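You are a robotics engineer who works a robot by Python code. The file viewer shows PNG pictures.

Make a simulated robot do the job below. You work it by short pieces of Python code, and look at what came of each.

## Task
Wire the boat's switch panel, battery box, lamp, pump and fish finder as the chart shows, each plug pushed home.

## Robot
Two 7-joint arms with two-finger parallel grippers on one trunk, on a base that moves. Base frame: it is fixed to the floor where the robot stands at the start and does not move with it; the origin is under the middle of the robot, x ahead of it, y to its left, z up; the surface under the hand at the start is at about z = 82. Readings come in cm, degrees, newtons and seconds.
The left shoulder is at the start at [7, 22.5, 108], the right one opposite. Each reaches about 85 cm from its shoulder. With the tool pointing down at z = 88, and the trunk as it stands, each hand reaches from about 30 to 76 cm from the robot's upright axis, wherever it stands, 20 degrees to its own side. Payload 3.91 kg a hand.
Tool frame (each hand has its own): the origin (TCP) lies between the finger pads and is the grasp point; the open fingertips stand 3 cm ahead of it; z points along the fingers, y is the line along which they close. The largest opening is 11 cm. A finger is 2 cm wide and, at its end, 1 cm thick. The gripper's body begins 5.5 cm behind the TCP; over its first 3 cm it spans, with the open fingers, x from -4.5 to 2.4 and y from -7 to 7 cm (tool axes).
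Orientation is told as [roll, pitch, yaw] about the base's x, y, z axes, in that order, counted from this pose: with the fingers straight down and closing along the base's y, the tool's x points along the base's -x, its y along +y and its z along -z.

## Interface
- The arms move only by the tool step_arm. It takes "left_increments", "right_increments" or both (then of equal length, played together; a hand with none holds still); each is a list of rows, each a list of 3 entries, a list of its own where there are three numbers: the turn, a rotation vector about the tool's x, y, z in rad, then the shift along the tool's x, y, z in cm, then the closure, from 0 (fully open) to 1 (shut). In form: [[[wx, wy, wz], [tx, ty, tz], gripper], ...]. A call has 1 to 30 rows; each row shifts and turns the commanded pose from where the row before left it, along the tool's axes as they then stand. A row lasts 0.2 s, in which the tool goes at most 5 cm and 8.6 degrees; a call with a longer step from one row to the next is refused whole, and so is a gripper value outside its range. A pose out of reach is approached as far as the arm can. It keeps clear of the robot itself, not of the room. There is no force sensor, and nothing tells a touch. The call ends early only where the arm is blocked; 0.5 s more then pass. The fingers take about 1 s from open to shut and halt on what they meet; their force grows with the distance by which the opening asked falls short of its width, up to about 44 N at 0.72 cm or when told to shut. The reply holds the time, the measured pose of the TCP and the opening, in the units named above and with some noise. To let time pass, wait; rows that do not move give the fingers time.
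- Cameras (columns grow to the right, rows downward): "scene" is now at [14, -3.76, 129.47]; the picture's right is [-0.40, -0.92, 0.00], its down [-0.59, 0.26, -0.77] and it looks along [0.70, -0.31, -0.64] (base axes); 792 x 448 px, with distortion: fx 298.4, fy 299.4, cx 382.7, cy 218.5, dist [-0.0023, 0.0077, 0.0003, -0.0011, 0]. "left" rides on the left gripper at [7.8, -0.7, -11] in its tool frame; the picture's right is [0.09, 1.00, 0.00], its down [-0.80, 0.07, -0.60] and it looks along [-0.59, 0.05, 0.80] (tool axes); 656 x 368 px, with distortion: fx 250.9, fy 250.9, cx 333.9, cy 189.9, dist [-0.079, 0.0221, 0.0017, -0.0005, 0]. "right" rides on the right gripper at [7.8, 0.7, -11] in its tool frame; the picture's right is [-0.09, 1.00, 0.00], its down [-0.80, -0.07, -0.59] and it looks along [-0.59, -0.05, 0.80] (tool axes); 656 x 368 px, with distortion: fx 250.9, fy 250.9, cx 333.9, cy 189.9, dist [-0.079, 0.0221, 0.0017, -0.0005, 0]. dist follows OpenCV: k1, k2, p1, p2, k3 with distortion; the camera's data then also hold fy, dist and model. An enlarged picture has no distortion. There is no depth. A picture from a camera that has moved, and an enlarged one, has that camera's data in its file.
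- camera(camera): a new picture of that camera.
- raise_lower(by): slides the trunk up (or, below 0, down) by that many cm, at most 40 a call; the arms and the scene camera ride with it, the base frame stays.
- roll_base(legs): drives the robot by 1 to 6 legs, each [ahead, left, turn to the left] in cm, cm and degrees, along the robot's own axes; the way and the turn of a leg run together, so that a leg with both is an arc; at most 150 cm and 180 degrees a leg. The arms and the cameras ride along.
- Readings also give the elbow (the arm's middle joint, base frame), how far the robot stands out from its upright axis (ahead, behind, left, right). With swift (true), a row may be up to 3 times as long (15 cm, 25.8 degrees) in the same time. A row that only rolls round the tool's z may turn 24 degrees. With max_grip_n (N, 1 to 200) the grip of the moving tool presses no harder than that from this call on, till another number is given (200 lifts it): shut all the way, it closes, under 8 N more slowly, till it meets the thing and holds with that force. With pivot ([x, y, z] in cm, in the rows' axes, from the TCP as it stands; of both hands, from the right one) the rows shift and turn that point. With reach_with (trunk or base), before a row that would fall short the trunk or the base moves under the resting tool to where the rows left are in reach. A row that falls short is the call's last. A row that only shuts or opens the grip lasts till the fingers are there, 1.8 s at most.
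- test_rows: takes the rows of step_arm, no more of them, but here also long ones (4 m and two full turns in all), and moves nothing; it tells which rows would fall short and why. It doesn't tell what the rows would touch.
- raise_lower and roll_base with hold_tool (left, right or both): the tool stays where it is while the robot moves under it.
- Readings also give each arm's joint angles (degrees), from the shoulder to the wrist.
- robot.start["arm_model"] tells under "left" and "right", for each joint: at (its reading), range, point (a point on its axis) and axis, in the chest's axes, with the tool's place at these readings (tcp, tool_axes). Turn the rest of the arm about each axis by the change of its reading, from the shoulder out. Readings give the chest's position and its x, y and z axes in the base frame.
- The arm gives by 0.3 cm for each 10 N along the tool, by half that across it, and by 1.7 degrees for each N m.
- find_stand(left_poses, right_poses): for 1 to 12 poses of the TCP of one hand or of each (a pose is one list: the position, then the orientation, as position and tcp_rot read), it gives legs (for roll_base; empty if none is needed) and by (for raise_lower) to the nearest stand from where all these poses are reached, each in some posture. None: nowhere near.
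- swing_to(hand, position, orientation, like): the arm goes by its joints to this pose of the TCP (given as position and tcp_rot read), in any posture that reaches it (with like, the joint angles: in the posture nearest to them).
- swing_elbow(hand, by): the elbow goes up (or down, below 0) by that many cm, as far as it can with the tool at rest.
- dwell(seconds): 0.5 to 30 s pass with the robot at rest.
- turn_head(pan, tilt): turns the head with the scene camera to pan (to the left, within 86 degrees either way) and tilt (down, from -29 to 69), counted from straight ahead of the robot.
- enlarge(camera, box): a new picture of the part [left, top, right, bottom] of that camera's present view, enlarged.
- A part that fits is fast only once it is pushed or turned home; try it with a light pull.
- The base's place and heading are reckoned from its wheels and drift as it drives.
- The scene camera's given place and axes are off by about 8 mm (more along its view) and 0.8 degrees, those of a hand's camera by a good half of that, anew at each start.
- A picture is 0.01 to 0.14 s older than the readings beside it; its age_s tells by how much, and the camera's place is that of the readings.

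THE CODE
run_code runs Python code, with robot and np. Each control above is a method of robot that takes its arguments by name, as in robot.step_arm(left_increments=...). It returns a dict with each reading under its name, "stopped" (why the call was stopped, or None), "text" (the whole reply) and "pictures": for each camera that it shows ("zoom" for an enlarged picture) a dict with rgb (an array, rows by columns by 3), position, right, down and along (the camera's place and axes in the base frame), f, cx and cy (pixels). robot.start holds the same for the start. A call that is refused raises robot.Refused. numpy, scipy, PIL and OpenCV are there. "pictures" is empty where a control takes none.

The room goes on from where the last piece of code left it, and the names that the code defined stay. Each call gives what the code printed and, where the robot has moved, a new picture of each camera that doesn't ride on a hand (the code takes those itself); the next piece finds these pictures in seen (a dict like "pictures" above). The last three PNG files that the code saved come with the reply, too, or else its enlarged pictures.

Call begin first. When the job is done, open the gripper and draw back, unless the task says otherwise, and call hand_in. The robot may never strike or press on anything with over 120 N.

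Request:
begin()

```text
The code runs in /workdir/runs/start0.
clock: 0.0
left_position: [43.66, 19.54, 104.9]
left_tcp_rot: [0.0, 0.1, 0.0]
left_finger_gap: 11.03
left_joint angles: [151.6, 34.9, -126.1, 105.6, -83.8, 46.7, 147.2]
left_elbow: [19.95, 38.08, 130.02]
right_position: [39.77, -19.61, 101.04]
right_tcp_rot: [-0.1, 0.1, 0.0]
right_finger_gap: 11.01
right_joint angles: [147.9, 43.7, -120.4, 118.3, -83.8, 40.5, 155.7]
right_elbow: [20.15, -41.98, 126.79]
trunk travel left (down, up): [-57.5, 36.5]
robot x, y, heading: [-0.18, 0.14, -0.1]
stands out: [48.8, 26.5, 46.1, 49.6]
chest position: [0.47, -0.04, 107.94]
chest axes: [[1.0, 0.0, -0.0034], [0.0, 1.0, 0.0001], [0.0034, -0.0001, 1.0]]
head pan, tilt: [-23.7, 39.6]
at 0 s; pictures: scene
```

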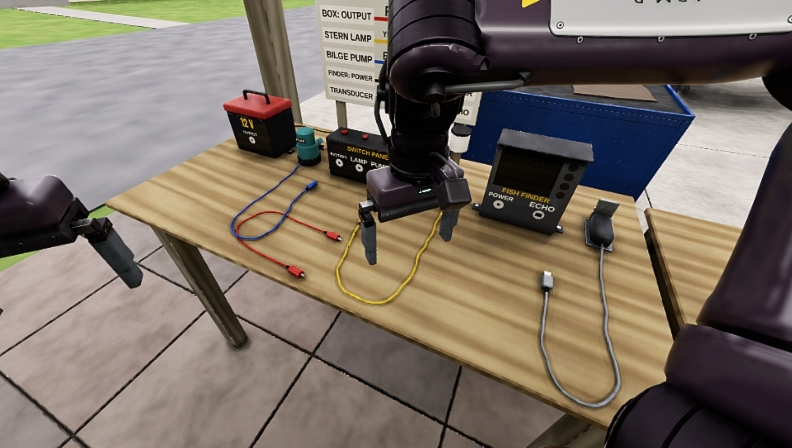

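```python
from PIL import Image
import cv2
def save(p,name):
    Image.fromarray(p['rgb']).save(name)
print(robot.start.keys())
print(robot.start['arm_model'])
for c in ['left','right']:
    r=robot.camera(camera=c)
    p=r['pictures'][c]; save(p,c+'.png')
    print({k:v for k,v in p.items() if k!='rgb'})
print(r['text'])
print(r.keys())
```

```text
dict_keys(['stopped', 'text', 'clock', 'left_position', 'left_tcp_rot', 'left_finger_gap', 'left_joint angles', 'left_elbow', 'right_position', 'right_tcp_rot', 'right_finger_gap', 'right_joint angles', 'right_elbow', 'trunk travel left (down, up)', 'robot x, y, heading', 'stands out', 'chest position', 'chest axes', 'head pan, tilt', 'pictures', 'arm_model'])
{'left': {'at': [151.63, 34.88, -126.14, 105.64, -83.77, 46.69, 147.16], 'range': [[-66.0, 170.0], [-23.0, 147.0], [-147.0, 147.0], [2.0, 144.0], [-84.0, 84.0], [-115.0, 115.0], [-172.0, 172.0]], 'point': [[6.63, 15.51, 0.04], [6.63, 22.51, 0.04], [10.11, 27.66, 6.55], [19.72, 38.35, 21.99], [38.14, 16.52, 21.43], [42.76, 19.48, 16.31], [42.79, 19.48, 10.81]], 'axis': [[0.0, -1.0, 0.0001], [-0.8815, 0.0001, 0.4722], [-0.3873, -0.572, -0.723], [0.5527, 0.4837, -0.6787], [-0.5719, -0.3722, -0.731], [-0.5427, 0.8399, -0.0031], [-0.0058, -0.0001, 1.0]], 'slides': [False, False, False, False, False, False, False], 'tcp': [42.87, 19.48, -2.69], 'tool_axes': [[-1.0, -0.0004, -0.0058], [-0.0004, 1.0, 0.0001], [0.0058, 0.0001, -1.0]]}, 'right': {'at': [147.89, 43.69, -120.36, 118.26, -83.77, 40.53, 155.69], 'range': [[-66.0, 170.0], [-23.0, 147.0], [-147.0, 147.0], [2.0, 144.0], [-84.0, 84.0], [-115.0, 115.0], [-172.0, 172.0]], 'point': [[6.63, -15.49, 0.04], [6.63, -22.49, 0.05], [10.07, -28.7, 5.57], [19.58, -41.96, 18.94], [34.48, -17.6, 17.96], [38.96, -19.61, 12.28], [38.98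, -19.61, 6.78]], 'axis': [[0.0, -1.0, 0.0001], [0.8488, -0.0001, -0.5286], [0.3823, -0.6907, 0.6139], [-0.5479, 0.3655, 0.7524], [0.689, -0.313, 0.6537], [0.4122, 0.9111, 0.0018], [0.0054, -0.0005, -1.0]], 'slides': [False, False, False, False, False, False, False], 'tcp': [39.06, -19.62, -6.72], 'tool_axes': [[-1.0, 0.0006, -0.0054], [0.0006, 1.0, -0.0005], [0.0054, -0.0005, -1.0]]}}
{'position': array([ 35.86,  18.75, 116.11]), 'right': array([-8.810e-02,  9.961e-01, -4.000e-04]), 'down': array([0.8018, 0.0712, 0.5934]), 'along': array([ 0.5911,  0.0519, -0.8049]), 'f': 250.9, 'cx': 333.9, 'cy': 189.9, 'fy': 250.9, 'dist': array([-0.079 ,  0.0221,  0.0017, -0.0005,  0.    ]), 'model': 'radial', 'age_s': 0.033}
{'position': array([ 31.92, -19.04, 111.96]), 'right': array([ 8.730e-02,  9.962e-01, -1.000e-04]), 'down': array([ 0.8015, -0.0702,  0.5939]), 'along': array([ 0.5916, -0.0518, -0.8046]), 'f': 250.9, 'cx': 333.9, 'cy': 189.9, 'fy': 250.9, 'dist': array([-0.079 ,  0.0221,  0.0017, -0.0005,  0.    ]), 'model': 'radial', 'age_s': 0.015}
taken
dict_keys(['stopped', 'text', 'taken', 'pictures'])
at 0 s; pictures: left.png, right.png
```

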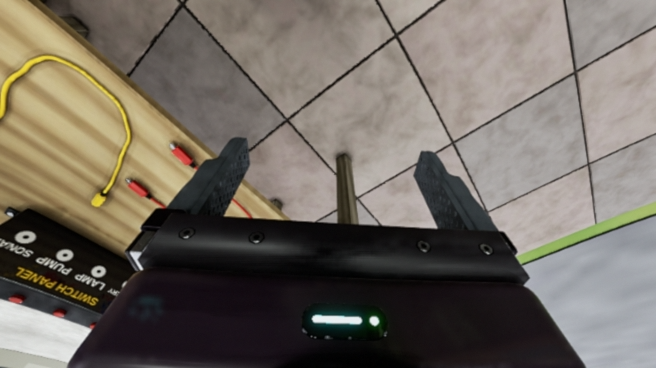

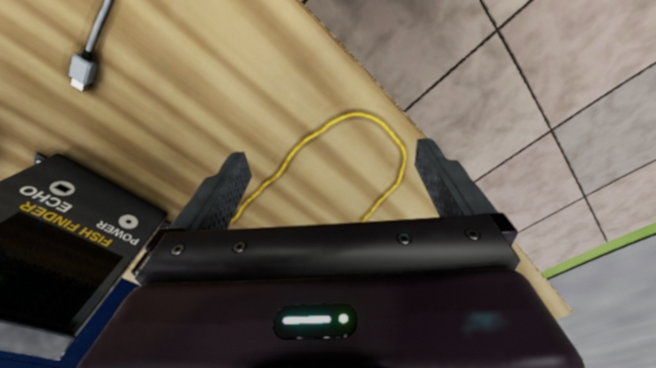

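```python
from scipy.spatial.transform import Rotation as Rot
np.set_printoptions(precision=2,suppress=True)
R0=np.diag([-1.,1,-1])
def rpy2R(rpy): return Rot.from_euler('xyz',rpy,degrees=True).as_matrix()@R0
def R2rpy(R): return Rot.from_matrix(R@R0.T).as_euler('xyz',degrees=True)
def ray(p,u,v):
    K=np.array([[p['f'],0,p['cx']],[0,p.get('fy',p['f']),p['cy']],[0,0,1.]])
    d=p.get('dist',None)
    if d is None: d=np.zeros(5)
    xy=cv2.undistortPointsIter(np.array([[[u,v]]],float),K,np.array(d,float),None,None,(3,100,1e-9))[0,0]
    r=np.array(p['right'])*xy[0]+np.array(p['down'])*xy[1]+np.array(p['along'])
    return np.array(p['position'],float),r/np.linalg.norm(r)
def onz(p,u,v,z):
    o,r=ray(p,u,v); return o+r*(z-o[2])/r[2]
def onplane(p,u,v,P,n):
    o,r=ray(p,u,v); return o+r*((np.array(P)-o)@n)/(r@n)
def proj(p,X):
    X=np.atleast_2d(np.array(X,float))-np.array(p['position'])
    Xc=np.stack([X@np.array(p['right']),X@np.array(p['down']),X@np.array(p['along'])],1)
    K=np.array([[p['f'],0,p['cx']],[0,p.get('fy',p['f']),p['cy']],[0,0,1.]])
    d=p.get('dist',None)
    if d is None: d=np.zeros(5)
    return cv2.projectPoints(Xc,np.zeros(3),np.zeros(3),K,np.array(d,float))[0][:,0]
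def tri(obs):
    A=np.zeros((3,3));b=np.zeros(3);rs=[]
    for p,u,v in obs:
        o,r=ray(p,u,v);M=np.eye(3)-np.outer(r,r);A+=M;b+=M@o;rs.append((o,M))
    X=np.linalg.solve(A,b)
    return X,[round(float(np.linalg.norm(M@(X-o))),2) for o,M in rs]
s0=robot.start['pictures']['scene']
print({k:v for k,v in s0.items() if k!='rgb'})
for n,(u,v) in dict(corner_nl=(107,201),near_edge=(400,323),near_edge2=(600,420),far_l=(235,137),right_far=(635,196),right_near=(680,340),red1=(297,271),red2=(333,236),blue=(311,185),gray=(547,281),box=(275,158),panel=(330,177),finder_l=(480,215),finder_r=(553,235),transd=(598,240)).items():
    print(n,onz(s0,u,v,82))
r=robot.enlarge(camera='scene',box=[290,0,490,113]); save(r['pictures']['zoom'],'z.png')
print({k:(v if k!='rgb' else v.shape) for k,v in r['pictures']['zoom'].items()})
```

```text
{'position': array([ 14.  ,  -3.76, 129.47]), 'right': array([-0.4 , -0.92,  0.  ]), 'down': array([-0.59,  0.26, -0.77]), 'along': array([ 0.7 , -0.31, -0.64]), 'f': 298.4, 'cx': 382.7, 'cy': 218.5, 'fy': 299.4, 'dist': array([-0.  ,  0.01,  0.  , -0.  ,  0.  ]), 'model': 'radial', 'age_s': 0.015}
corner_nl [102.19  37.4   82.  ]
near_edge [ 38.9  -18.06  82.  ]
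near_edge2 [ 14.81 -36.82  82.  ]
far_l [130.99   4.35  82.  ]
right_far [ 47.42 -94.03  82.  ]
right_near [ 17.47 -59.59  82.  ]
red1 [57.91 -3.87 82.  ]
red2 [ 65.08 -13.61  82.  ]
blue [ 88.25 -13.89  82.  ]
gray [ 35.39 -48.97  82.  ]
box [108.76  -6.78  82.  ]
panel [ 90.24 -20.07  82.  ]
finder_l [ 57.69 -49.84  82.  ]
finder_r [ 44.82 -60.86  82.  ]
transd [ 39.45 -68.98  82.  ]
{'position': array([ 14.  ,  -3.76, 129.47]), 'right': array([-0.4 , -0.92,  0.  ]), 'down': array([-0.59,  0.26, -0.77]), 'along': array([ 0.7 , -0.31, -0.64]), 'f': 1181.1, 'cx': 366.4, 'cy': 862.4, 'age_s': 0.015, 'rgb': (447, 792, 3)}
at 0 s; pictures: z.png
```

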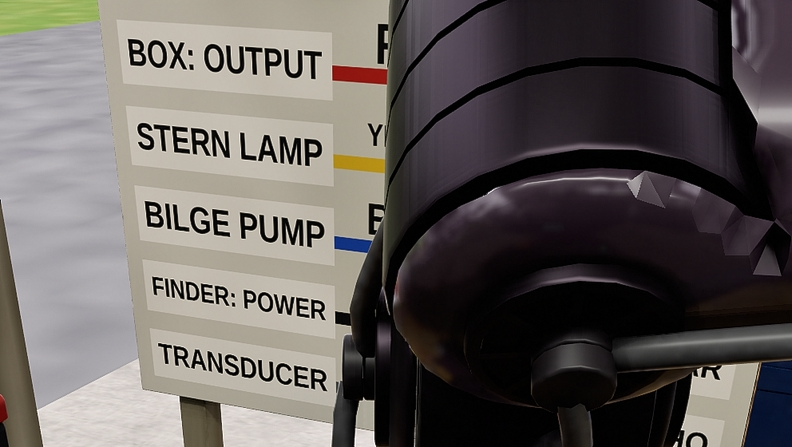

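```python
ims=[]
for pan,tilt in [(60,45),(10,55),(-80,45)]:
    r=robot.turn_head(pan=pan,tilt=tilt)
    r=robot.camera(camera='scene'); ims.append(r['pictures']['scene']['rgb'])
    save(r['pictures']['scene'],f'h{pan}.png')
r=robot.turn_head(pan=0,tilt=35)
print(r['text'])
```

```text
clock: 7.5
left_position: [43.67, 19.57, 104.89]
left_tcp_rot: [0.0, 0.1, 0.0]
left_finger_gap: 11.03
left_joint angles: [151.6, 34.9, -126.2, 105.6, -83.8, 46.7, 147.1]
left_elbow: [19.95, 38.08, 130.02]
right_position: [39.76, -19.6, 101.02]
right_tcp_rot: [-0.1, 0.1, 0.0]
right_finger_gap: 11.01
right_joint angles: [147.8, 43.7, -120.3, 118.3, -83.8, 40.6, 155.7]
right_elbow: [20.15, -41.98, 126.79]
trunk travel left (down, up): [-57.5, 36.5]
robot x, y, heading: [-0.18, 0.14, -0.1]
stands out: [48.8, 26.5, 46.1, 49.6]
chest position: [0.47, -0.04, 107.94]
chest axes: [[1.0, 0.0, -0.0034], [0.0, 1.0, 0.0001], [0.0034, -0.0001, 1.0]]
head pan, tilt: [0.0, 35.0]
at 8 s; pictures: scene, h60.png, h10.png, h-80.png
```

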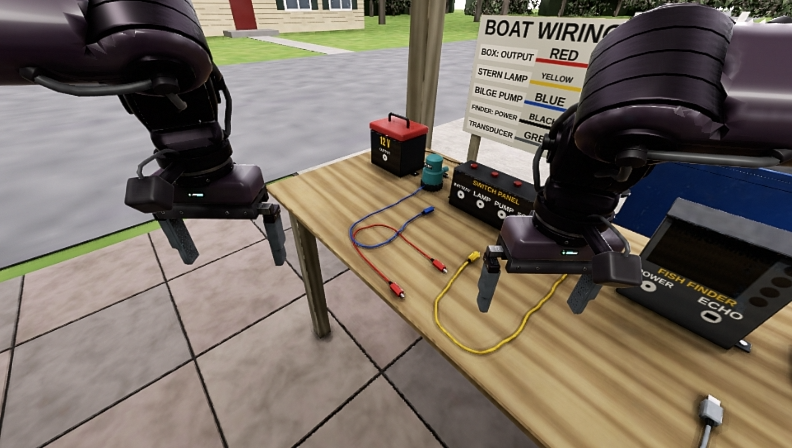

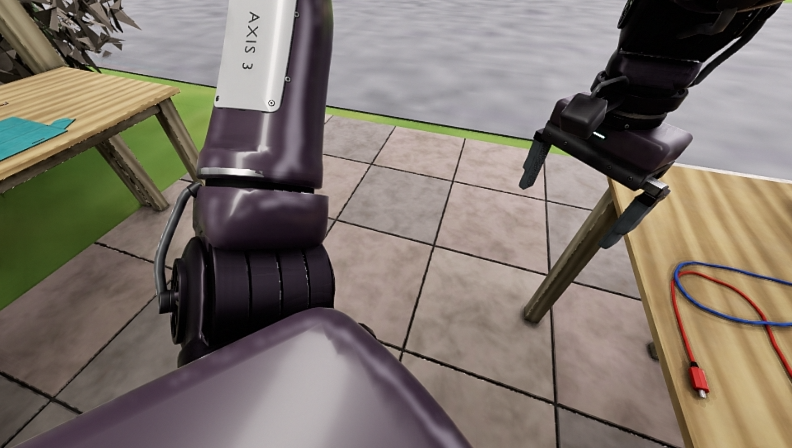

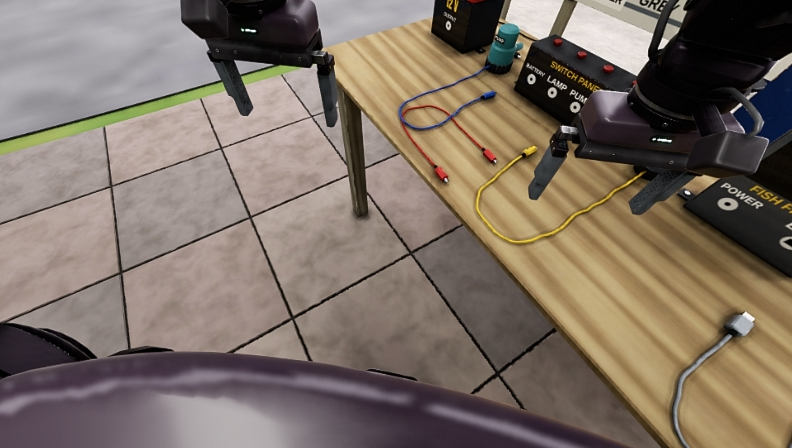

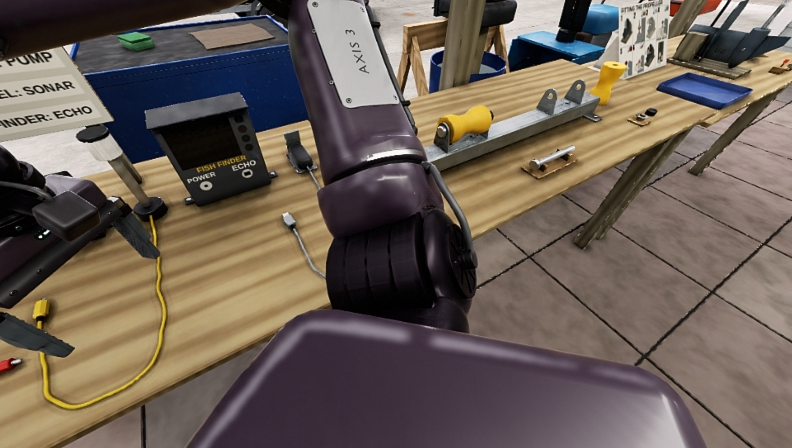

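```python
r=robot.raise_lower(by=10)
r=robot.roll_base(legs=[[-2,2,-49.5],[0,38,0]])
print(r['text'])
```

```text
clock: 14.5
left_position: [71.25, 8.36, 114.96]
left_tcp_rot: [0.0, 0.0, -48.1]
left_finger_gap: 11.03
left_joint angles: [151.6, 34.9, -126.2, 105.6, -83.8, 46.7, 147.1]
left_elbow: [69.63, 38.6, 139.87]
right_position: [39.62, -14.86, 110.99]
right_tcp_rot: [-0.1, 0.1, -48.1]
right_finger_gap: 11.01
right_joint angles: [147.8, 43.7, -120.3, 118.2, -83.9, 40.5, 155.6]
right_elbow: [9.53, -15.41, 136.73]
trunk travel left (down, up): [-67.5, 26.5]
robot x, y, heading: [27.17, 27.64, -48.2]
stands out: [48.8, 26.5, 46.2, 49.5]
chest position: [27.69, 27.56, 117.97]
chest axes: [[0.668, -0.7441, -0.0035], [0.7441, 0.668, -0.0004], [0.0026, -0.0023, 1.0]]
head pan, tilt: [0.0, 35.0]
at 14 s; pictures: scene
```

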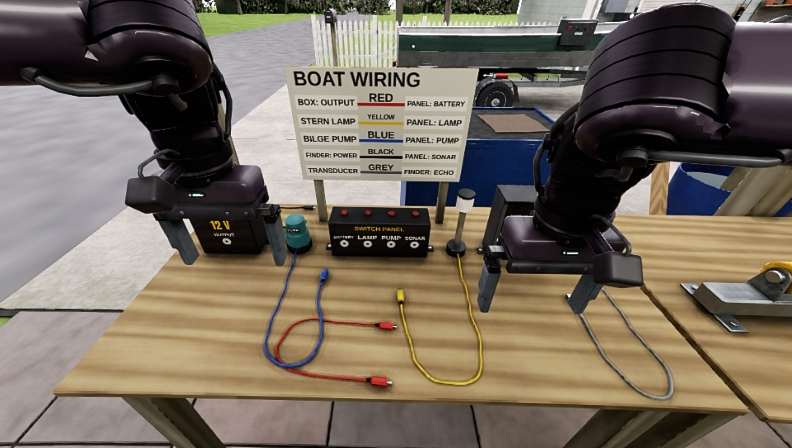

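```python
def zoom(cam,box,name=None):
    r=robot.enlarge(camera=cam,box=[int(b) for b in box]); p=r['pictures']['zoom']
    if name: save(p,name)
    return p
s1=seen['scene']
z1=zoom('scene',[270,60,490,190],'z1.png')
z2=zoom('scene',[260,180,480,300],'z2.png')
z3=zoom('scene',[240,260,500,406],'z3.png')
```

```text
at 14 s; pictures: z1.png, z2.png, z3.png
```

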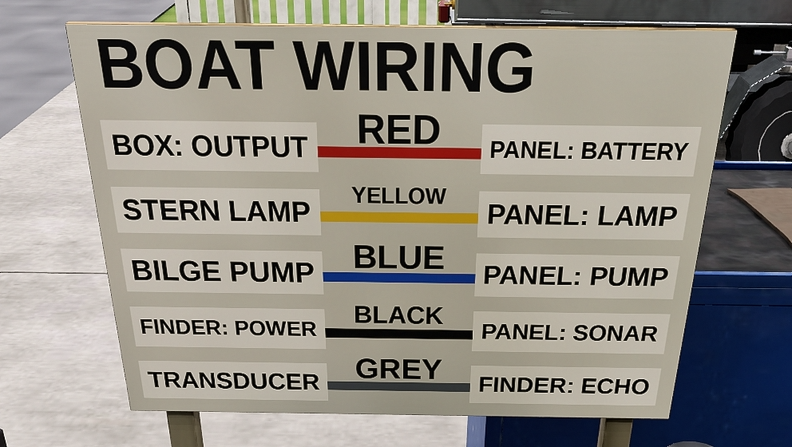

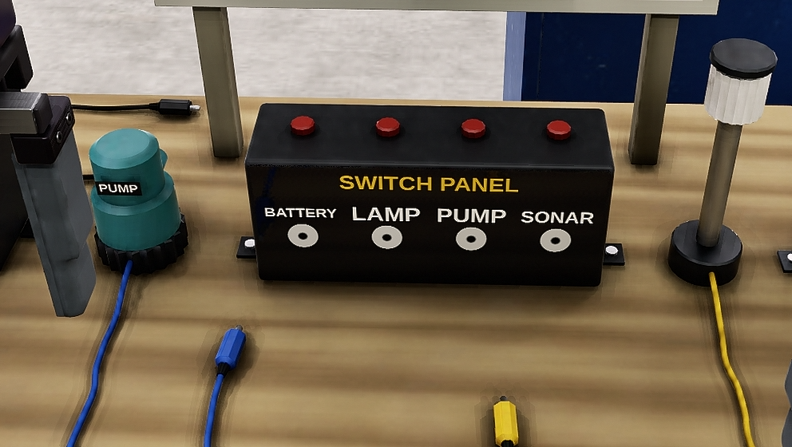

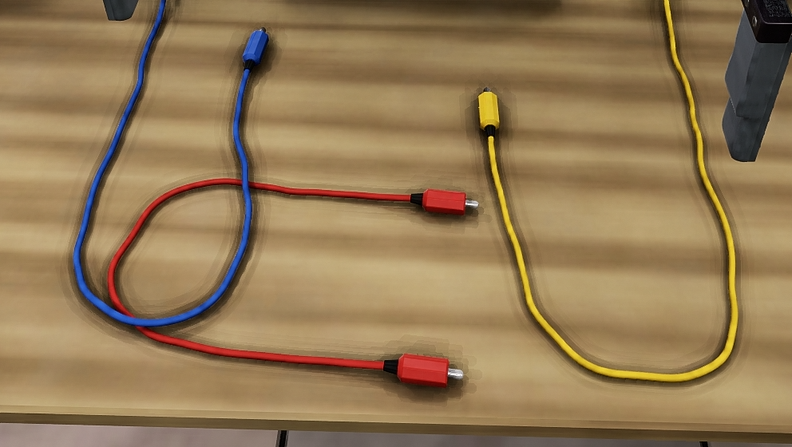

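```python
S={}
def upd(r):
    for k,v in r.items():
        if k not in('pictures','text'): S[k]=v
    if r.get('stopped'): print('STOPPED:',r['stopped'])
    return r
upd(r if 'left_position' in r else robot.dwell(seconds=0.5))
G={'left':0.,'right':0.}
# table-aligned working frame W (yaw TH about z, origin OW)
TH=-49.5; OW=np.array([27.17,27.64,0.])
def RW(): return Rot.from_euler('z',TH,degrees=True).as_matrix()
def w2b(p): return RW()@np.array(p,float)+OW
def b2w(p): return (np.array(p,float)-OW)@RW()
def pose(h): return b2w(S[h+'_position']), RW().T@rpy2R(S[h+'_tcp_rot'])
def wpic(p):
    q=dict(p); q['position']=b2w(p['position'])
    for k in('right','down','along'): q[k]=RW().T@np.array(p[k])
    return q
def cam(c,name=None):
    p=wpic(robot.camera(camera=c)['pictures'][c])
    if name: save(p,name)
    return p
def zoom(c,box,name=None):
    p=wpic(robot.enlarge(camera=c,box=[int(b) for b in box])['pictures']['zoom'])
    if name: save(p,name)
    return p
def mkrows(p0,Ra,p1,Rb,g,step=4.,astep=7.,n=None):
    rv=Rot.from_matrix(Ra.T@Rb).as_rotvec()
    if n is None: n=max(1,int(np.ceil(max(np.linalg.norm(p1-p0)/step,np.degrees(np.linalg.norm(rv))/astep))))
    rows=[];R=Ra.copy();d=(p1-p0)/n
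    for i in range(n):
        rows.append([list(map(float,rv/n)),list(map(float,R.T@d)),float(g)])
        R=R@Rot.from_rotvec(rv/n).as_matrix()
    return rows
def play(h,rows,**kw):
    for i in range(0,len(rows),30):
        r=upd(robot.step_arm(**{h+'_increments':rows[i:i+30]},**kw))
        if r['stopped']: break
    return r
def st(h):
    p,R=pose(h); print(h,p,R2rpy(R),'gap',S[h+'_finger_gap'],'j',S[h+'_joint angles'],'el',b2w(S[h+'_elbow']))
def move(h,p=None,R=None,step=4.,astep=7.,quiet=False,**kw):
    p0,Ra=pose(h)
    p=p0 if p is None else np.array(p,float)
    if R is None: R=Ra
    elif np.shape(R)==(3,): R=rpy2R(R)
    r=play(h,mkrows(p0,Ra,p,R,G[h],step,astep),**kw)
    p1,Rb=pose(h)
    e=np.linalg.norm(p1-p); ea=np.degrees(np.linalg.norm(Rot.from_matrix(Rb.T@R).as_rotvec()))
    if not quiet or e>0.4 or ea>1.5: st(h); print('  err',round(e,2),round(ea,2))
    return r
def test(h,p,R):
    p0,Ra=pose(h)
    if np.shape(R)==(3,): R=rpy2R(R)
    r=robot.test_rows(**{h+'_increments':mkrows(p0,Ra,np.array(p,float),R,G[h],6,10)[:30]})
    print(r['text']); return r
def grip(h,g,**kw):
    G[h]=g
    r=upd(robot.step_arm(**{h+'_increments':[[[0,0,0],[0,0,0],float(g)]]},**kw)); print(h,'gap',S[h+'_finger_gap']); return r
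st('left');st('right')
r=move('left',[30,45,118],[0,0,0]); print(r['text'])
r=move('right',[30,-45,118],[0,0,0])
r=upd(robot.raise_lower(by=15))
```

```text
left [ 43.29  21.   114.96] [0.  0.  1.4] gap 11.03 j [151.6, 34.9, -126.2, 105.6, -83.8, 46.7, 147.1] el [ 19.24  39.4  139.87]
right [ 40.4  -18.13 110.99] [-0.1  0.1  1.4] gap 11.01 j [147.8, 43.7, -120.3, 118.2, -83.9, 40.5, 155.6] el [ 21.28 -41.37 136.73]
left [ 38.74  29.28 115.7 ] [0.1 0.1 1. ] gap 11.03 j [169.7, 42.9, -144.3, 113.6, -84.4, 49.4, 135.6] el [ 11.57  42.83 140.13]
  err 18.13 1.01
clock: 15.6
left_position: [74.59, 17.2, 115.7]
left_tcp_rot: [0.1, 0.1, -48.5]
left_finger_gap: 11.03
left_joint angles: [169.7, 42.9, -144.3, 113.6, -84.4, 49.4, 135.6]
left_elbow: [67.25, 46.66, 140.13]
left hand out of reach, approached as far as the arm can: row 3 (row 3: joint 1, 3, 5 at its end (1 is at the shoulder); short by 2.2 cm and 0.0 degrees)
right_position: [39.4, -15.01, 110.83]
right_tcp_rot: [-0.1, 0.2, -48.1]
right_finger_gap: 11.01
right_joint angles: [147.8, 43.7, -120.3, 118.1, -83.9, 40.6, 155.6]
right_elbow: [9.63, -14.92, 136.65]
left joints allow a turn about the tool's z of: [300.0, -30.0]
trunk travel left (down, up): [-67.5, 26.5]
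robot x, y, heading: [27.18, 27.64, -48.2]
stands out: [45.0, 26.5, 50.1, 49.5]
chest position: [27.66, 27.53, 117.94]
chest axes: [[0.6678, -0.7443, -0.0035], [0.7443, 0.6678, 0.0001], [0.0023, -0.0026, 1.0]]
head pan, tilt: [0.0, 35.0]
right [ 37.53 -25.7  112.99] [0.  0.2 0.9] gap 11.01 j [169.6, 49.1, -141.3, 122.3, -84.3, 45.9, 143.3] el [ 13.35 -43.58 138.12]
  err 21.31 0.92
at 20 s; pictures: scene
```

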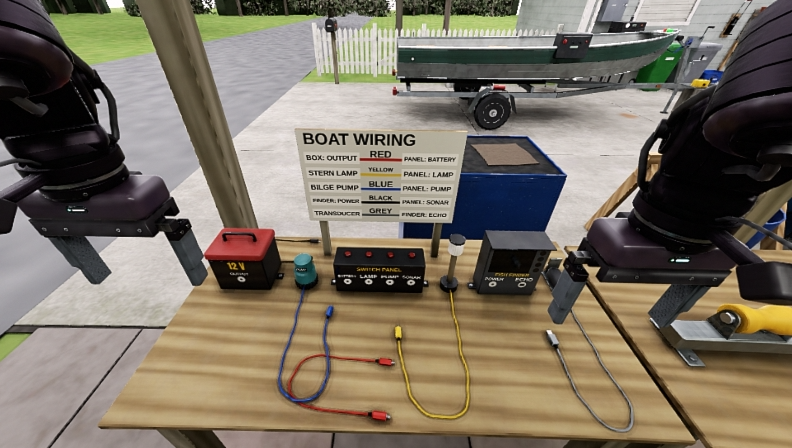

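```python
s2=wpic(seen['scene'])
print(s2['position'],s2['along'])
za=zoom('scene',[190,205,350,300],'z1.png')
zb=zoom('scene',[430,210,610,312],'z2.png')
zc=zoom('scene',[500,300,700,440],'z3.png')
for n,(u,v) in dict(nl=(99,427),nr=(697,438),fr=(575,247),box_l=(219,290),box_r=(270,290),pan_l=(336,292),pan_r=(423,293),fin_l=(477,294),fin_r=(532,295),pump=(306,285),lamp=(449,287),red1=(385,362),red2=(379,416),blue=(329,312),yel=(398,333),grey=(552,339),black=(313,241),postl=(327,255),postr=(434,256)).items():
    print(n,onz(s2,u,v,82))
```

```text
[ 15.23   0.74 155.17] [ 0.82  0.02 -0.58]
nl [40.88 61.62 82.  ]
nr [ 41.93 -63.88  82.  ]
fr [102.22 -69.41  82.  ]
box_l [78.47 54.21 82.  ]
box_r [78.84 38.06 82.  ]
pan_l [78.51 16.99 82.  ]
pan_r [ 78.74 -10.43  82.  ]
fin_l [ 78.74 -27.33  82.  ]
fin_r [ 78.75 -44.45  82.  ]
pump [81.18 27.13 82.  ]
lamp [ 81.41 -19.    82.  ]
red1 [56.13  1.12 82.  ]
red2 [43.91  2.21 82.  ]
blue [70.92 17.9  82.  ]
yel [64.45 -2.32 82.  ]
grey [ 63.62 -44.03  82.  ]
black [103.36  29.64  82.  ]
postl [95.59 22.87 82.  ]
postr [ 95.97 -15.88  82.  ]
at 20 s; pictures: z1.png, z2.png, z3.png
```

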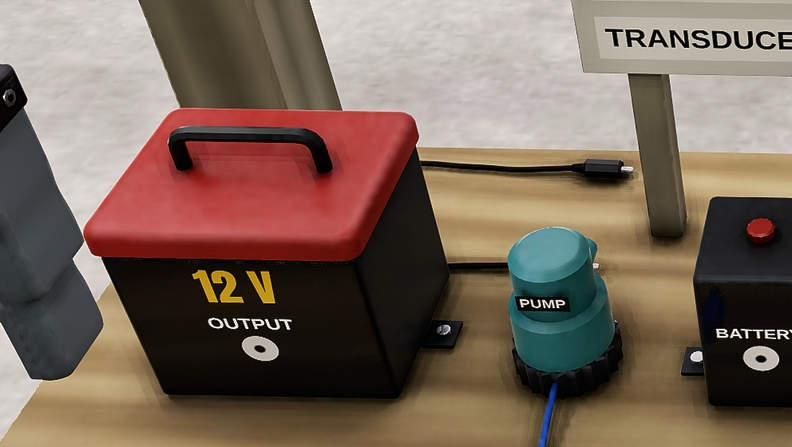

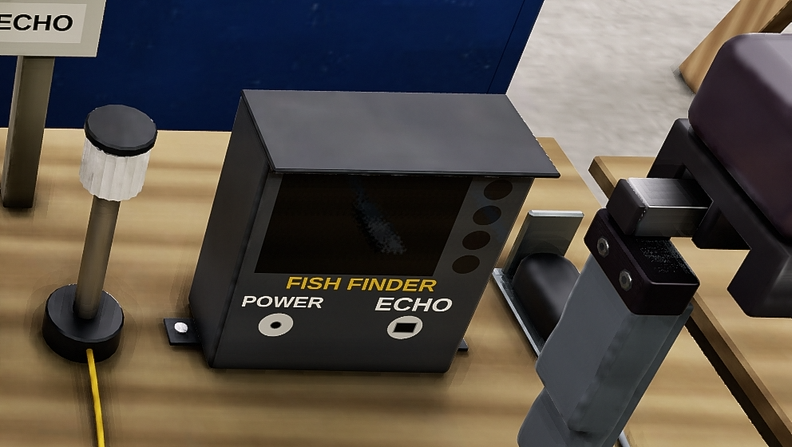

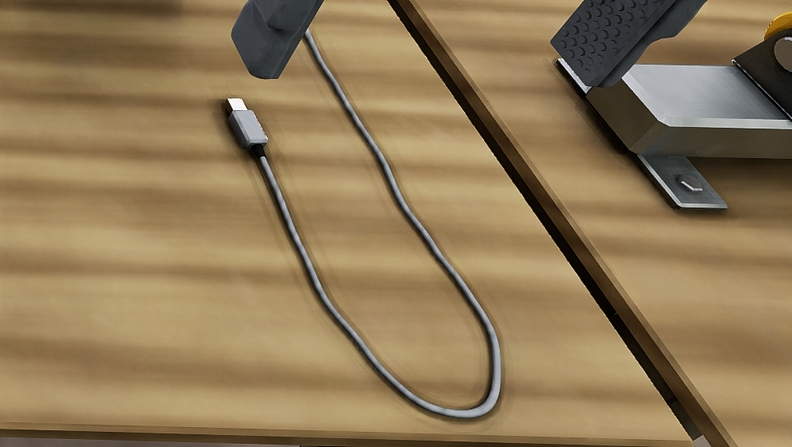

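```python
from scipy.optimize import least_squares
AM=robot.start['arm_model']
def rotm(a,t):
    K=np.array([[0,-a[2],a[1]],[a[2],0,-a[0]],[-a[1],a[0],0]]); return np.eye(3)+np.sin(t)*K+(1-np.cos(t))*K@K
MM={h:(np.array(AM[h]['at']),np.array(AM[h]['point']),np.array([np.array(a)/np.linalg.norm(a) for a in AM[h]['axis']]),np.array(AM[h]['tcp']),np.array(AM[h]['tool_axes']).T,np.array(AM[h]['range'])) for h in('left','right')}
def fk(h,q,full=False):
    at,P,A,tcp,TA,rg=MM[h]; R=np.eye(3);t=np.zeros(3);pts=[]
    for i in range(7):
        pts.append(R@P[i]+t)
        Ri=rotm(A[i],np.radians(q[i]-at[i])); t=R@(P[i]-Ri@P[i])+t; R=R@Ri
    if full: return R@tcp+t,R@TA,np.array(pts)
    return R@tcp+t,R@TA
def chest(): return b2w(S['chest position']), RW().T@np.array(S['chest axes']).T
for h in('left','right'):
    c,C=chest(); p,R=fk(h,S[h+'_joint angles']); print(c+C@p,R2rpy(C@R)); st(h)
def ik(h,p,R,c,C=np.eye(3),q0=None,tries=12,seed=0):
    rg=MM[h][5]; mid=rg.mean(1); hw=(rg[:,1]-rg[:,0])/2
    if np.shape(R)==(3,): R=rpy2R(R)
    pc=C.T@(np.array(p,float)-c); Rc=C.T@R
    def f(q):
        a,B=fk(h,q); return np.r_[a-pc,30*Rot.from_matrix(B@Rc.T).as_rotvec(),0.15*((q-mid)/hw)**3]
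    rng=np.random.default_rng(seed); out=[]
    for k in range(tries if q0 is None else 1):
        s=np.clip(q0,rg[:,0]+.1,rg[:,1]-.1) if q0 is not None else rng.uniform(rg[:,0],rg[:,1])
        o=least_squares(f,s,bounds=(rg[:,0],rg[:,1]),max_nfev=60)
        e=np.linalg.norm(o.fun[:6])
        if e<0.2 and not any(np.abs(o.x-x[1]).max()<8 for x in out):
            out.append((round(float(np.min(np.minimum(o.x-rg[:,0],rg[:,1]-o.x))),1),o.x.round(0),(c+C@fk(h,o.x,True)[2][3]).round(0)))
    return sorted(out,key=lambda x:-x[0])
import time
t=time.time()
for cz in(108,120,132):
  for name,p,R in [('ins',[75,10,88.5],[0,-35,0]),('box',[75,46,88.5],[0,-35,0]),('red',[44,4,85],[0,-35,-90])]:
    print(cz,name,ik('left',p,R,np.array([8,0,cz]),tries=8)[:2])
print(time.time()-t, R2rpy(rpy2R([0,-35,0])), rpy2R([0,-35,0]))
```

```text
[ 38.42  29.39 130.82] [ 0.04 -0.    0.96]
left [ 38.71  29.27 130.75] [0.1 0.1 1. ] gap 11.03 j [169.9, 42.5, -144.7, 113.6, -83.9, 49.6, 135.7] el [ 11.7   42.88 155.11]
[ 37.14 -25.72 127.98] [0.05 0.09 0.97]
right [ 37.5  -25.87 127.99] [0.  0.2 0.9] gap 11.01 j [170.0, 49.0, -141.9, 122.5, -83.8, 46.0, 143.4] el [ 13.58 -43.38 153.3 ]
108 ins [(16.5, array([ 96.,  24., -94.,  76., -68., -22., 139.]), array([ 43.,  33., 111.]))]
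108 box [(26.4, array([ 93.,  60., -91.,  66., -58.,  -3.,  96.]), array([ 31.,  48., 109.])), (16.5, array([  99.,   -5.,   99.,   63.,   68.,  -18., -147.]), array([ 44.,  22., 112.]))]
108 red [(14.8, array([ 88.,  55., -90., 129., -55.,   7.,  76.]), array([ 34.,  46., 107.])), (10.7, array([-53., 136.,  44., 131., -24.,  13.,  86.]), array([ 33.,  42., 121.]))]
120 ins [(26.4, array([ 62.,  23., -63.,  72., -58., -48., 109.]), array([ 40.,  33., 108.]))]
120 box [(39.1, array([ 73.,  58., -83.,  62., -45.,  -6.,  90.]), array([ 32.,  47., 115.])), (17.6, array([  80.,   -5.,   92.,   58.,   58.,  -33., -133.]), array([ 44.,  22., 115.]))]
120 red [(24.9, array([ 61.,  52., -85., 119., -51.,  -6.,  56.]), array([ 32.,  45., 111.])), (23.8, array([  81.,   51., -108.,  120.,  -39.,   -2.,   62.]), array([ 35.,  45., 116.]))]
132 ins [(42.5, array([ 53.,  20., -69.,  60., -34., -43.,  93.]), array([ 38.,  31., 115.]))]
132 box [(42.9, array([ 57.,  47., -72.,  45., -34.,  -4.,  78.]), array([ 33.,  43., 121.])), (20.9, array([ 53.,  -2.,  66.,  47.,  27., -49., -86.]), array([ 39.,  23., 115.]))]
132 red [(40.6, array([  60.,   45., -104.,  103.,  -32.,   -5.,   45.]), array([ 34.,  42., 120.])), (38.6, array([ 39.,  45., -77., 102., -45., -11.,  35.]), array([ 29.,  42., 115.]))]
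15.158406972885132 [  0. -35.   0.] [[-0.82  0.    0.57]
 [ 0.    1.    0.  ]
 [-0.57  0.   -0.82]]
at 20 s; pictures: none, as the robot has not moved
```

```python
def swing(h,p,R,like=None):
    if np.shape(R)==(3,): R=rpy2R(R)
    kw={} if like is None else {'like':[float(x) for x in like]}
    r=upd(robot.swing_to(hand=h,position=list(map(float,w2b(p))),orientation=list(map(float,R2rpy(RW()@R))),**kw)); st(h); return r
c,C=chest()
for h,y in(('left',30),('right',-30)):
    sol=ik(h,[48,y,108],[0,-35,0],c,C); print(sol[:3])
    swing(h,[48,y,108],[0,-35,0],like=sol[0][1])
r=upd(robot.roll_base(legs=[[6,0,-1.3]])); print(r['text'])
```

```text
[(18.4, array([ 71.,  77., -74., 126., -63., -29., 128.]), array([ 14.,  52., 131.])), (16.6, array([-39., 117.,  24., 127., -41., -21., 139.]), array([ 16.,  50., 143.]))]
left [ 47.92  30.06 107.98] [ -0.2 -35.   -0.1] gap 11.03 j [71.4, 78.1, -74.4, 126.5, -62.9, -28.5, 128.2] el [ 13.65  52.23 130.39]
[(16.6, array([ 62.,  84., -67., 127., -60., -28., 126.]), array([ 13., -51., 131.])), (15.4, array([-29., 108.,  16., 129., -44., -22., 134.]), array([ 15., -50., 141.]))]
right [ 47.97 -30.11 108.  ] [ -0.  -34.9   0.1] gap 11.01 j [82.6, 84.7, -85.6, 128.8, -61.4, -26.2, 128.4] el [ 13.04 -51.64 131.35]
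clock: 30.2
left_position: [84.76, 4.78, 107.97]
left_tcp_rot: [-0.2, -34.9, -50.9]
left_finger_gap: 11.03
left_joint angles: [75.5, 78.2, -77.3, 126.9, -63.9, -27.5, 129.3]
left_elbow: [80.37, 45.6, 130.19]
right_position: [38.42, -33.14, 107.98]
right_tcp_rot: [0.0, -34.9, -50.6]
right_finger_gap: 11.01
right_joint angles: [82.7, 84.8, -85.5, 128.9, -61.4, -26.2, 128.5]
right_elbow: [-0.48, -19.53, 131.56]
trunk travel left (down, up): [-81.3, 12.7]
robot x, y, heading: [31.11, 23.24, -49.3]
stands out: [51.4, 26.5, 58.4, 59.0]
chest position: [31.95, 22.73, 131.82]
chest axes: [[0.6513, -0.7588, -0.0044], [0.7588, 0.6513, 0.0001], [0.0028, -0.0034, 1.0]]
head pan, tilt: [0.0, 35.0]
at 30 s; pictures: scene
```

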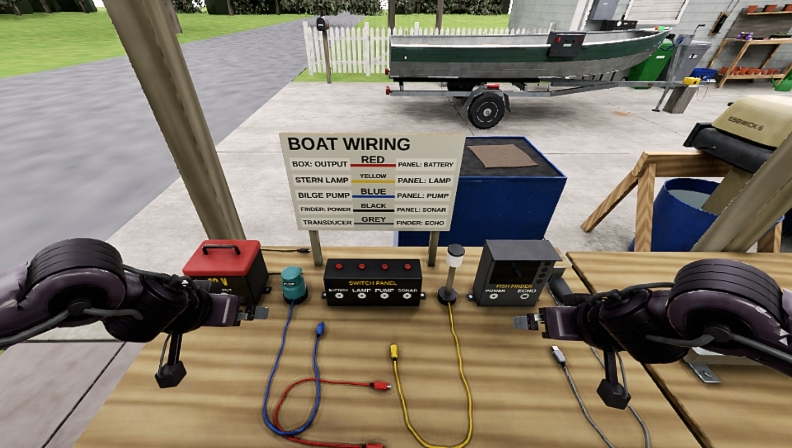

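```python
upd(robot.turn_head(pan=0,tilt=50))
def cam(c,name=None):
    p=wpic(robot.camera(camera=c)['pictures'][c])
    if c!='scene': p['tool']=pose(c)
    if name: save(p,name)
    return p
move('left',[62,8,98],[0,-35,0])
pl=cam('left','l.png')
move('right',[62,-36,98],[0,-35,0])
pr=cam('right','r.png')
print({k:v for k,v in pl.items() if k!='rgb'})
print(repr(pl['right']*1000))
```

```text
left [62.03  7.96 98.19] [  0.1 -34.8  -0.2] gap 11.03 j [69.3, 30.8, -85.3, 97.1, -64.3, -48.6, 142.2] el [ 38.39  36.4  123.03]
  err 0.2 0.26
right [ 61.69 -35.91  97.93] [  0.3 -35.2  -0.2] gap 11.01 j [69.9, 74.0, -91.8, 102.1, -36.1, -23.2, 106.8] el [ 23.11 -50.1  129.87]
  err 0.33 0.32
{'position': array([ 49.47,   7.16, 102.73]), 'right': array([-0.07,  1.  , -0.05]), 'down': array([0.32, 0.07, 0.95]), 'along': array([ 0.95,  0.05, -0.32]), 'f': 250.9, 'cx': 333.9, 'cy': 189.9, 'fy': 250.9, 'dist': array([-0.08,  0.02,  0.  , -0.  ,  0.  ]), 'model': 'radial', 'age_s': 0.029, 'tool': (array([62.03,  7.96, 98.19]), array([[-0.82,  0.  ,  0.57],
       [ 0.  ,  1.  , -0.  ],
       [-0.57,  0.  , -0.82]]))}
array([-70.6 , 996.25, -49.5 ])
at 35 s; pictures: scene, l.png, r.png
```

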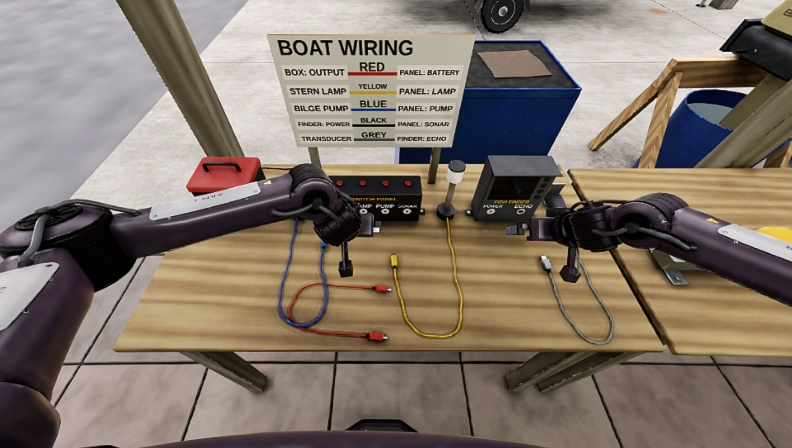

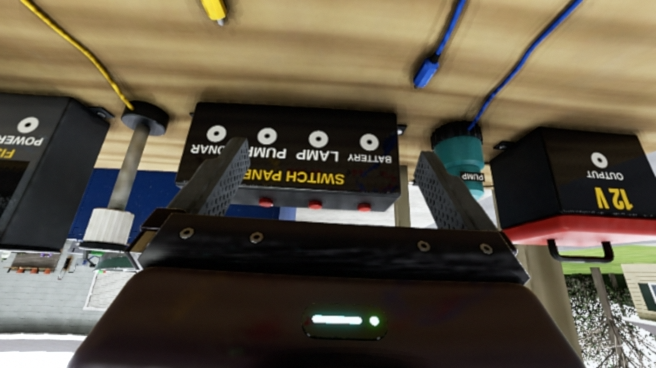

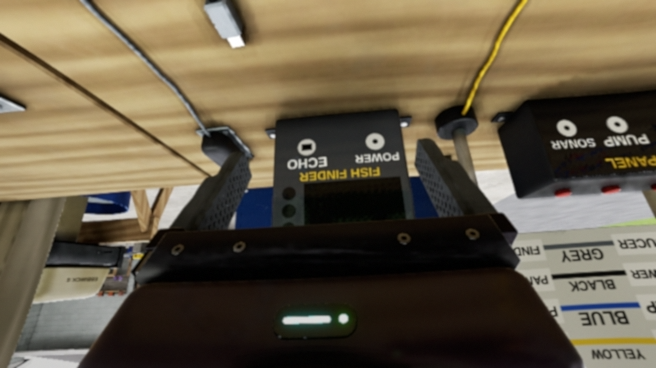

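```python
a=zoom('left',[290,110,400,172]); b=zoom('right',[285,115,395,177]); c_=zoom('right',[170,0,280,62]); d=zoom('left',[375,40,485,102])
def mosaic(ims,name,cols=2,rot=False):
    ims=[(i['rgb'] if isinstance(i,dict) else i) for i in ims]
    if rot: ims=[i[::-1,::-1] for i in ims]
    H=max(i.shape[0] for i in ims);W=max(i.shape[1] for i in ims)
    rows=(len(ims)+cols-1)//cols; M=np.zeros((rows*H,cols*W,3),np.uint8)
    for k,i in enumerate(ims): M[k//cols*H:k//cols*H+i.shape[0],k%cols*W:k%cols*W+i.shape[1]]=i
    Image.fromarray(M).save(name)
mosaic([a,b,c_,d],'m.png')
print(a['rgb'].shape,a['f'],a['cx'],a['cy'])
```

```text
(373, 656, 3) 1477.0 261.2 478.0
at 35 s; pictures: m.png
```

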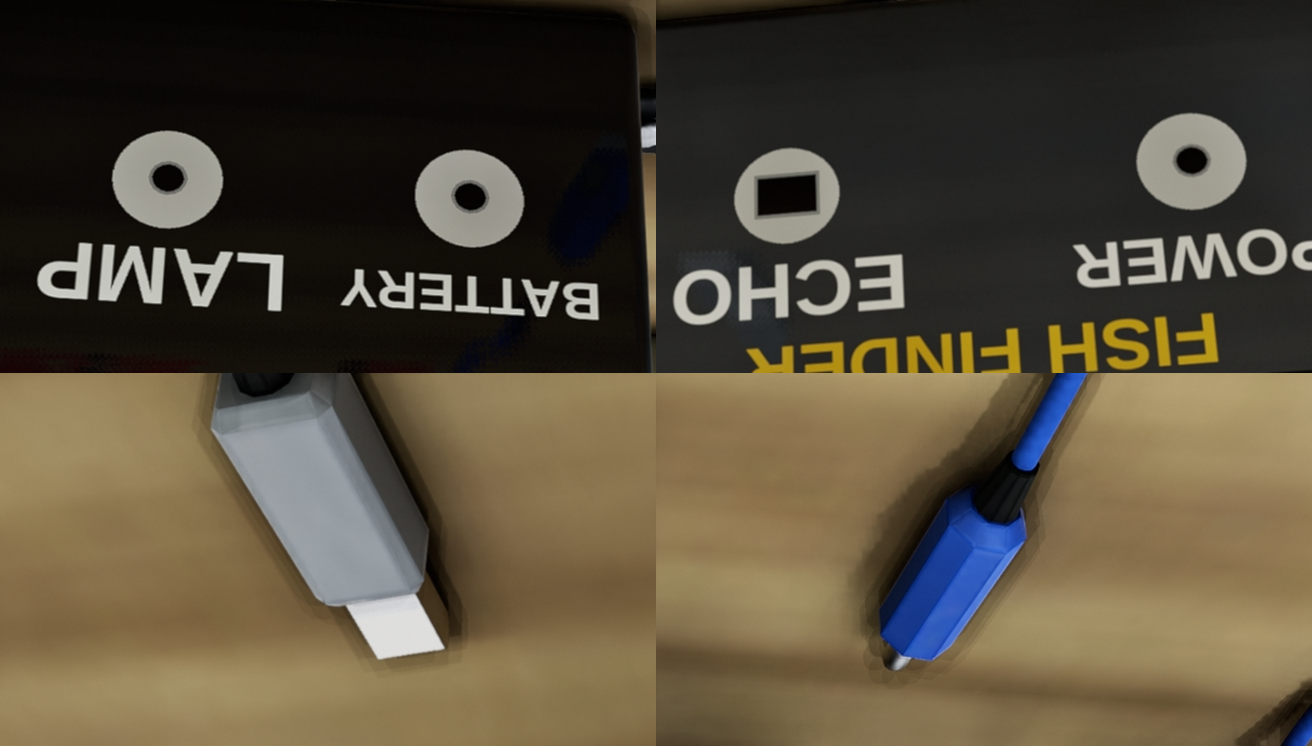

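```python
FX=78.6
SK={}
for n,(u,v) in dict(bat=(369,143),lamp=(318,139),pump=(267,136),sonar=(216,133),out=(599,160),power=(28,125)).items(): SK[n]=onplane(pl,u,v,[FX,0,0],np.array([1.,0,0]))
print(SK)
for n,(u,v) in dict(echo=(307,147),power=(375,141),sonar=(567,127)).items(): print(n,onplane(pr,u,v,[FX,0,0],np.array([1.,0,0])))
SK['echo']=onplane(pr,307,147,[FX,0,0],np.array([1.,0,0]))
def zoomat(c,P,p,w=110,name=None):
    u,v=proj(p,P)[0]; H,W=p['rgb'].shape[:2]; h=w*H/W
    l=np.clip(u-w/2,0,W-w);t=np.clip(v-h/2,0,H-h)
    z=zoom(c,[l,t,l+w,t+h],name)
    if 'tool' in p: z['tool']=p['tool']
    return z
def ring(z,P):
    g=cv2.cvtColor(z['rgb'],cv2.COLOR_RGB2GRAY); g=cv2.GaussianBlur(g,(3,3),0)
    u,v=proj(z,P)[0]
    cs,hi=cv2.findContours((g>112).astype(np.uint8),cv2.RETR_CCOMP,cv2.CHAIN_APPROX_NONE)
    best=None
    for c,h in zip(cs,hi[0] if hi is not None else []):
        if h[3]>=0 or h[2]<0 or len(c)<80: continue
        Q=np.array([onplane(z,a,b,P,np.array([1.,0,0])) for a,b in c[::max(1,len(c)//60),0]])[:,1:]
        s=np.linalg.lstsq(np.c_[2*Q,np.ones(len(Q))],(Q**2).sum(1),rcond=None)[0]; rad=np.sqrt(s[2]+s[:2]@s[:2])
        res=np.std(np.linalg.norm(Q-s[:2],axis=1)); d=np.linalg.norm(s[:2]-P[1:])
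        if 0.9<rad<1.5 and res<0.035 and d<2.5 and(best is None or d<best[0]): best=(d,proj(z,[P[0],s[0],s[1]])[0],rad,res)
    return best
OBS=[]
def survey(h,names):
    p=cam(h); got=[]
    for n in names:
        u,v=proj(p,SK[n])[0]
        if not(25<u<630 and 15<v<215): continue
        z=zoomat(h,SK[n],p); b=ring(z,SK[n])
        if b is not None:
            OBS.append((h,n,{k:v for k,v in z.items() if k!='rgb'},b[1],len(VIEWS))); got.append((n,round(b[2],2)))
    VIEWS.append(h); print(got)
VIEWS=[]
t=time.time()
for p,o in [([62,8,98],[0,-35,0]),([68,10,92],[0,-35,0]),([68,0,91],[0,-40,0]),([66,20,94],[0,-40,-25]),([66,4,94],[0,-40,22]),([66,10,102],[0,-22,0]),([62,14,92],[15,-50,0]),([66,32,93],[-12,-45,0]),([68,46,91],[0,-38,0]),([66,42,99],[0,-28,15])]:
    move('left',p,o,quiet=True); upd(robot.dwell(seconds=0.5)); survey('left',['out','bat','lamp','pump','sonar','power'])
print(time.time()-t)
```

```text
{'bat': array([78.6 , 13.08, 85.92]), 'lamp': array([78.6 ,  6.29, 85.94]), 'pump': array([78.6 , -0.39, 86.06]), 'sonar': array([78.6 , -7.09, 86.12]), 'out': array([78.6 , 48.52, 85.07]), 'power': array([ 78.6 , -31.94,  86.7 ])}
echo [ 78.6  -40.05  86.4 ]
power [ 78.6  -31.01  86.35]
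sonar [78.6  -5.13 86.24]
[('out', np.float64(1.28)), ('bat', np.float64(1.22)), ('lamp', np.float64(1.22)), ('pump', np.float64(1.21)), ('sonar', np.float64(1.21)), ('power', np.float64(1.17))]
[('bat', np.float64(1.24)), ('lamp', np.float64(1.23)), ('sonar', np.float64(1.21))]
[('lamp', np.float64(1.24)), ('pump', np.float64(1.23)), ('sonar', np.float64(1.22))]
[('bat', np.float64(1.23)), ('lamp', np.float64(1.22)), ('sonar', np.float64(1.2)), ('power', np.float64(1.16))]
[('out', np.float64(1.29)), ('bat', np.float64(1.24)), ('lamp', np.float64(1.23)), ('sonar', np.float64(1.21))]
[('out', np.float64(1.31)), ('bat', np.float64(1.24)), ('lamp', np.float64(1.23)), ('pump', np.float64(1.22)), ('sonar', np.float64(1.22))]
[('out', np.float64(1.26)), ('bat', np.float64(1.22)), ('pump', np.float64(1.2)), ('sonar', np.float64(1.2))]
left [66.24 32.23 92.63] [-12.3 -44.7  -0.2] gap 11.03 j [80.6, 61.9, -121.2, 89.6, -4.1, -10.2, 106.0] el [ 28.19  48.99 129.57]
  err 0.5 0.55
[('out', np.float64(1.28)), ('bat', np.float64(1.21)), ('lamp', np.float64(1.21)), ('pump', np.float64(1.2)), ('sonar', np.float64(1.19))]
[]
[('out', np.float64(1.27))]
65.23893070220947
at 54 s; pictures: scene, 102_zoom.png, 106_zoom.png, 110_zoom.png
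```

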